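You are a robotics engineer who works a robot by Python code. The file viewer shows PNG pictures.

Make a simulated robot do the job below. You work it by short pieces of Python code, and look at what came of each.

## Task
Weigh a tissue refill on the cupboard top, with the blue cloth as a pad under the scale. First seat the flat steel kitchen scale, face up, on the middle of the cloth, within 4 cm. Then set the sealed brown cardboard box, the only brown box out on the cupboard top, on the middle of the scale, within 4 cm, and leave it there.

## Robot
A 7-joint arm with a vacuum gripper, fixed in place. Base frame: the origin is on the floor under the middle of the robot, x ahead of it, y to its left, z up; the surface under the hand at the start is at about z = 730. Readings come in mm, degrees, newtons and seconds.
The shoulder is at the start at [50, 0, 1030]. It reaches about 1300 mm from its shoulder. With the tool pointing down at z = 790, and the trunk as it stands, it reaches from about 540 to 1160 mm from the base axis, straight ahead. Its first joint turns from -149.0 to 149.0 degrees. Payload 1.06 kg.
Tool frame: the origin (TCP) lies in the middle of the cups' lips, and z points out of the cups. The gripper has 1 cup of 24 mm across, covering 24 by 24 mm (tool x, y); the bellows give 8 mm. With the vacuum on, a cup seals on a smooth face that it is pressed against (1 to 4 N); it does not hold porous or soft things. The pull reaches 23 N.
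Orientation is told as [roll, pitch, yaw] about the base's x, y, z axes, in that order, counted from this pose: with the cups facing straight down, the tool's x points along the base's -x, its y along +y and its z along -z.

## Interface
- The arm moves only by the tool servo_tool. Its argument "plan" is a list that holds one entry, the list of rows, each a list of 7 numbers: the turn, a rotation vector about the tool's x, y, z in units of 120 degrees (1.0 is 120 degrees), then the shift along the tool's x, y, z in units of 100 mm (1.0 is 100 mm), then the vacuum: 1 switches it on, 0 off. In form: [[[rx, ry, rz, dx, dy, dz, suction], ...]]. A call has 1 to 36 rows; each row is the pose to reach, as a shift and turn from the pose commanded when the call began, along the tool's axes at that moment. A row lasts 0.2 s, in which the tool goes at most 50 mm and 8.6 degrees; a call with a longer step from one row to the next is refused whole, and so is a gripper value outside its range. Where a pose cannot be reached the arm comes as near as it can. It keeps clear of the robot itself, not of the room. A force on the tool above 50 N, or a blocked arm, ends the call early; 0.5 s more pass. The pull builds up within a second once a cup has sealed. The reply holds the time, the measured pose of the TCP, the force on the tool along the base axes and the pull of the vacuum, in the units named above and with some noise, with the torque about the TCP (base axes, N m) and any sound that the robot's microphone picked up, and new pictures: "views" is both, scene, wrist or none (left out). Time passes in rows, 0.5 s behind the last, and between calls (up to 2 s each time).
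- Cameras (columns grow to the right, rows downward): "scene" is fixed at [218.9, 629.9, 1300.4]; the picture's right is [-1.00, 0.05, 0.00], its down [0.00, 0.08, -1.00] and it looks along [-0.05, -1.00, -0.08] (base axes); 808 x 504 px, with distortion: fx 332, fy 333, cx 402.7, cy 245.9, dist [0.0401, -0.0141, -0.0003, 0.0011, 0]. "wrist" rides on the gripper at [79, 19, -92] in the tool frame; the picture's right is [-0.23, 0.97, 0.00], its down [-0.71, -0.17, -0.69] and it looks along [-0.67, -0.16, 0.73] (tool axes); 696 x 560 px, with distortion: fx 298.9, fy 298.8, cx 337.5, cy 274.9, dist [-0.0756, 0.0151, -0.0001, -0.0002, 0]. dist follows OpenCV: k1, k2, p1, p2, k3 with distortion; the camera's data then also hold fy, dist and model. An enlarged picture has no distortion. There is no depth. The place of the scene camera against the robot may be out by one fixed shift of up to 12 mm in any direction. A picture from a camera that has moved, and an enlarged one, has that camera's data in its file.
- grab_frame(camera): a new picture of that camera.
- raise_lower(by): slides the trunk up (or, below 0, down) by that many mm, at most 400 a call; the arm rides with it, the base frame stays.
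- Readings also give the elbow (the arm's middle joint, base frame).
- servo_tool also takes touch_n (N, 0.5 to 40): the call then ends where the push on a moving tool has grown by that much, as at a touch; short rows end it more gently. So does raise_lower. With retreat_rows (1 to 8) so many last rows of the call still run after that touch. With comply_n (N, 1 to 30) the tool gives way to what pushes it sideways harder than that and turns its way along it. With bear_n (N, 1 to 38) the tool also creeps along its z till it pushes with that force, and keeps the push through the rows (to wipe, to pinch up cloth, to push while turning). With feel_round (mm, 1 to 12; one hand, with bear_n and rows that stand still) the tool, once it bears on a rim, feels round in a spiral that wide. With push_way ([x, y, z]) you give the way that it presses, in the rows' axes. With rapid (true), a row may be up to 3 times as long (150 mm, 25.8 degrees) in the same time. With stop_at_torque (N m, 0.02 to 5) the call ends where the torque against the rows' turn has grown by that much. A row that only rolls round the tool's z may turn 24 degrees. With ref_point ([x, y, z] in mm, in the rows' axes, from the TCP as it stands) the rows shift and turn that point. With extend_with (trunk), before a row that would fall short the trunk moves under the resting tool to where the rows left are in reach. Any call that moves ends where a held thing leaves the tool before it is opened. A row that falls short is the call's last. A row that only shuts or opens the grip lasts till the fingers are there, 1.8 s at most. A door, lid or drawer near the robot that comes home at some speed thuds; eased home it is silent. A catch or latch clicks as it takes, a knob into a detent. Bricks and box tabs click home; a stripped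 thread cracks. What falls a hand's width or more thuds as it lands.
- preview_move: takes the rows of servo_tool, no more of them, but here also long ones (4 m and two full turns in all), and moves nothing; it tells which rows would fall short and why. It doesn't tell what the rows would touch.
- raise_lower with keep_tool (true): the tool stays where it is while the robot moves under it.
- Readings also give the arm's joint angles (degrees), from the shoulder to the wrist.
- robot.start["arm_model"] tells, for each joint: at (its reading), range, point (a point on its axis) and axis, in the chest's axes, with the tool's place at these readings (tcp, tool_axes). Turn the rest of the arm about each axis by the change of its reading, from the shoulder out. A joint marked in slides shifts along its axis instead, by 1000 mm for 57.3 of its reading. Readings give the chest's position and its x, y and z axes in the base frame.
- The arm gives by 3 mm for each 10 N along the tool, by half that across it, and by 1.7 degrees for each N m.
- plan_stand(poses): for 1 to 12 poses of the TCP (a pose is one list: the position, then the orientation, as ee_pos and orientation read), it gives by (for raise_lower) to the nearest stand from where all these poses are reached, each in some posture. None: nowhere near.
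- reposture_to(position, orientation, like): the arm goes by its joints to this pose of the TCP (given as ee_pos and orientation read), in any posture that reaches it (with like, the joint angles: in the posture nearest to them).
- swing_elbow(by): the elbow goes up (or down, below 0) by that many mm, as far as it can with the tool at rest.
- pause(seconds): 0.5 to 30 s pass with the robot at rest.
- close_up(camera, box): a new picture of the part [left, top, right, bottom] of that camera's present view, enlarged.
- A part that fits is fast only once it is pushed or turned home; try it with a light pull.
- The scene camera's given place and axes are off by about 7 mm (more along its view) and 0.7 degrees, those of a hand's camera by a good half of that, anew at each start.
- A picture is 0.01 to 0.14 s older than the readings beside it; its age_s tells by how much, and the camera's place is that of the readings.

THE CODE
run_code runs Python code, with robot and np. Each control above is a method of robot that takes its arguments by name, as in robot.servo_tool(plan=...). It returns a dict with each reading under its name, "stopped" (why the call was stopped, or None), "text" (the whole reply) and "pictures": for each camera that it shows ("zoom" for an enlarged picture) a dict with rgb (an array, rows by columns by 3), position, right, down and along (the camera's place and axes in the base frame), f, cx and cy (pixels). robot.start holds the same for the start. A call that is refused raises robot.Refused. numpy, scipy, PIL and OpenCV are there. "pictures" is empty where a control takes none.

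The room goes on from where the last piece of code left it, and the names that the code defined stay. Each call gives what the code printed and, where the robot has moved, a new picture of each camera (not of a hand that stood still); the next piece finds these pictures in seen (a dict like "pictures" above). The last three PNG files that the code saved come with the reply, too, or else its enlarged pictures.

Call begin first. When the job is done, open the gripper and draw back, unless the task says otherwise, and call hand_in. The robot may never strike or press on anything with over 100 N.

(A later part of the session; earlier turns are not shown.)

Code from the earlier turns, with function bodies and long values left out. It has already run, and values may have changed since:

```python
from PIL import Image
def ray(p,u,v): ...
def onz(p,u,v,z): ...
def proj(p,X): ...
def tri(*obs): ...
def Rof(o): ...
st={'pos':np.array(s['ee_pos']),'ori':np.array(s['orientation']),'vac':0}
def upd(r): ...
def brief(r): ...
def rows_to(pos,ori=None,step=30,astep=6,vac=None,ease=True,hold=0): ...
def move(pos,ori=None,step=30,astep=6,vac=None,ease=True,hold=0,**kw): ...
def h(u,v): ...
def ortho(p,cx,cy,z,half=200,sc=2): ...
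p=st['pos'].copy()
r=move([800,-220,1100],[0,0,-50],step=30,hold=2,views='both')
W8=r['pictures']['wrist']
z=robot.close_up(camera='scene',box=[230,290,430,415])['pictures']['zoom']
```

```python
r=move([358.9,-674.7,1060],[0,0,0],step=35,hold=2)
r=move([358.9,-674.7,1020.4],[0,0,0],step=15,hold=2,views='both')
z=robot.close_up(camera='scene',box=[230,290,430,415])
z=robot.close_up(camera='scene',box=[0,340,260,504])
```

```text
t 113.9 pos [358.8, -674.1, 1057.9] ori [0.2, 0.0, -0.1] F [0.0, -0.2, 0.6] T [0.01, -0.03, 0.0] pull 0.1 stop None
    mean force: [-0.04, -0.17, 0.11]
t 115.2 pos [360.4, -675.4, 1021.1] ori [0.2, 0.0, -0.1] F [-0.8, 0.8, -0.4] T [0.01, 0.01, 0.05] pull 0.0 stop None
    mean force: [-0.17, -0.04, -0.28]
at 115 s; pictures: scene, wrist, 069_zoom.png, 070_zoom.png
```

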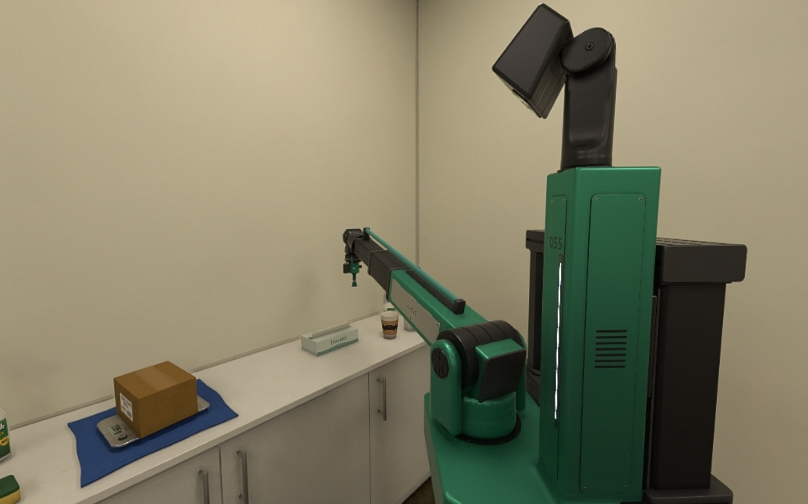

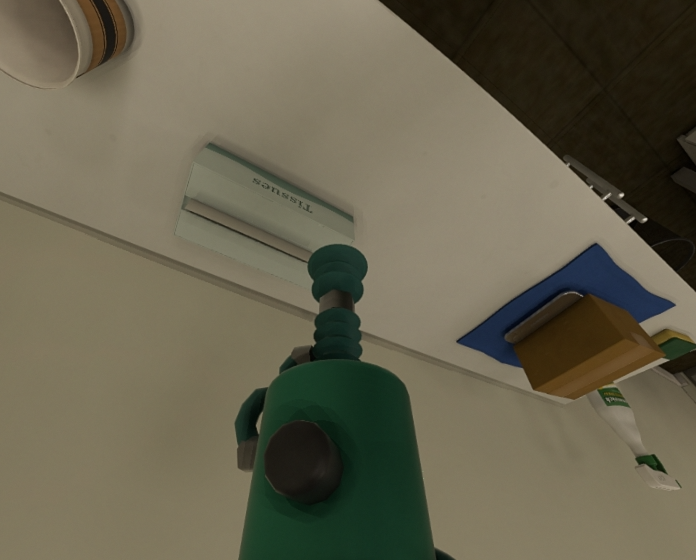

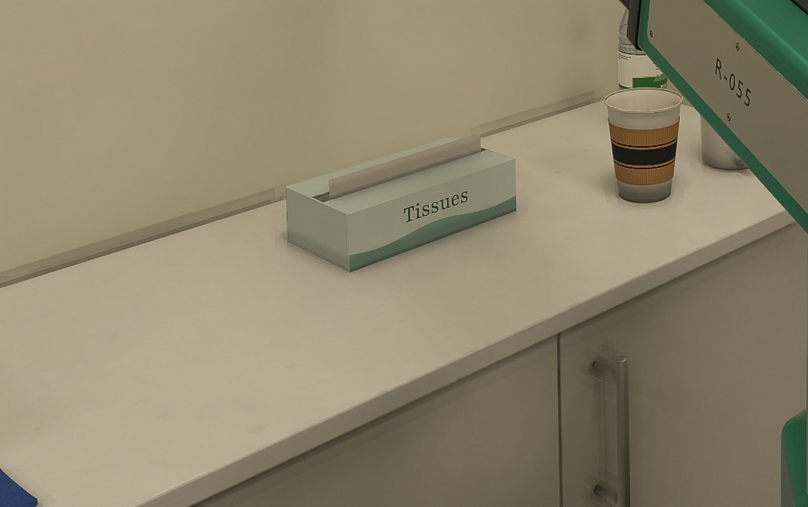

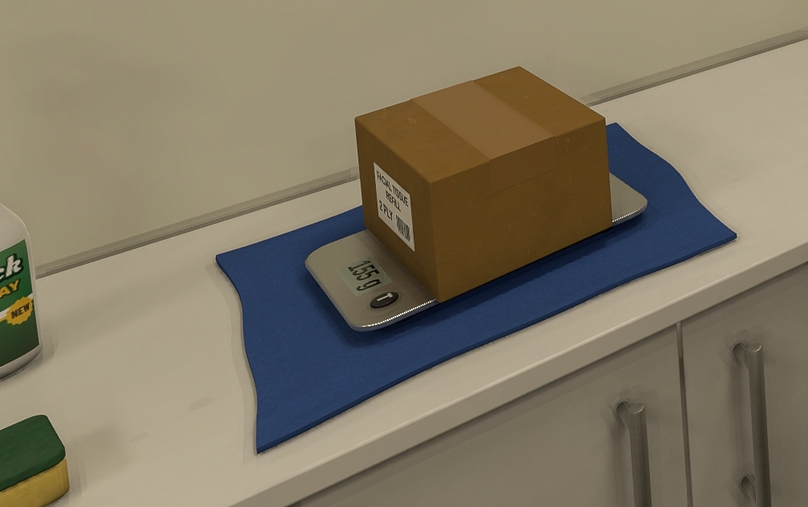

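Request:
hand_in()

```text
Handed in.
```

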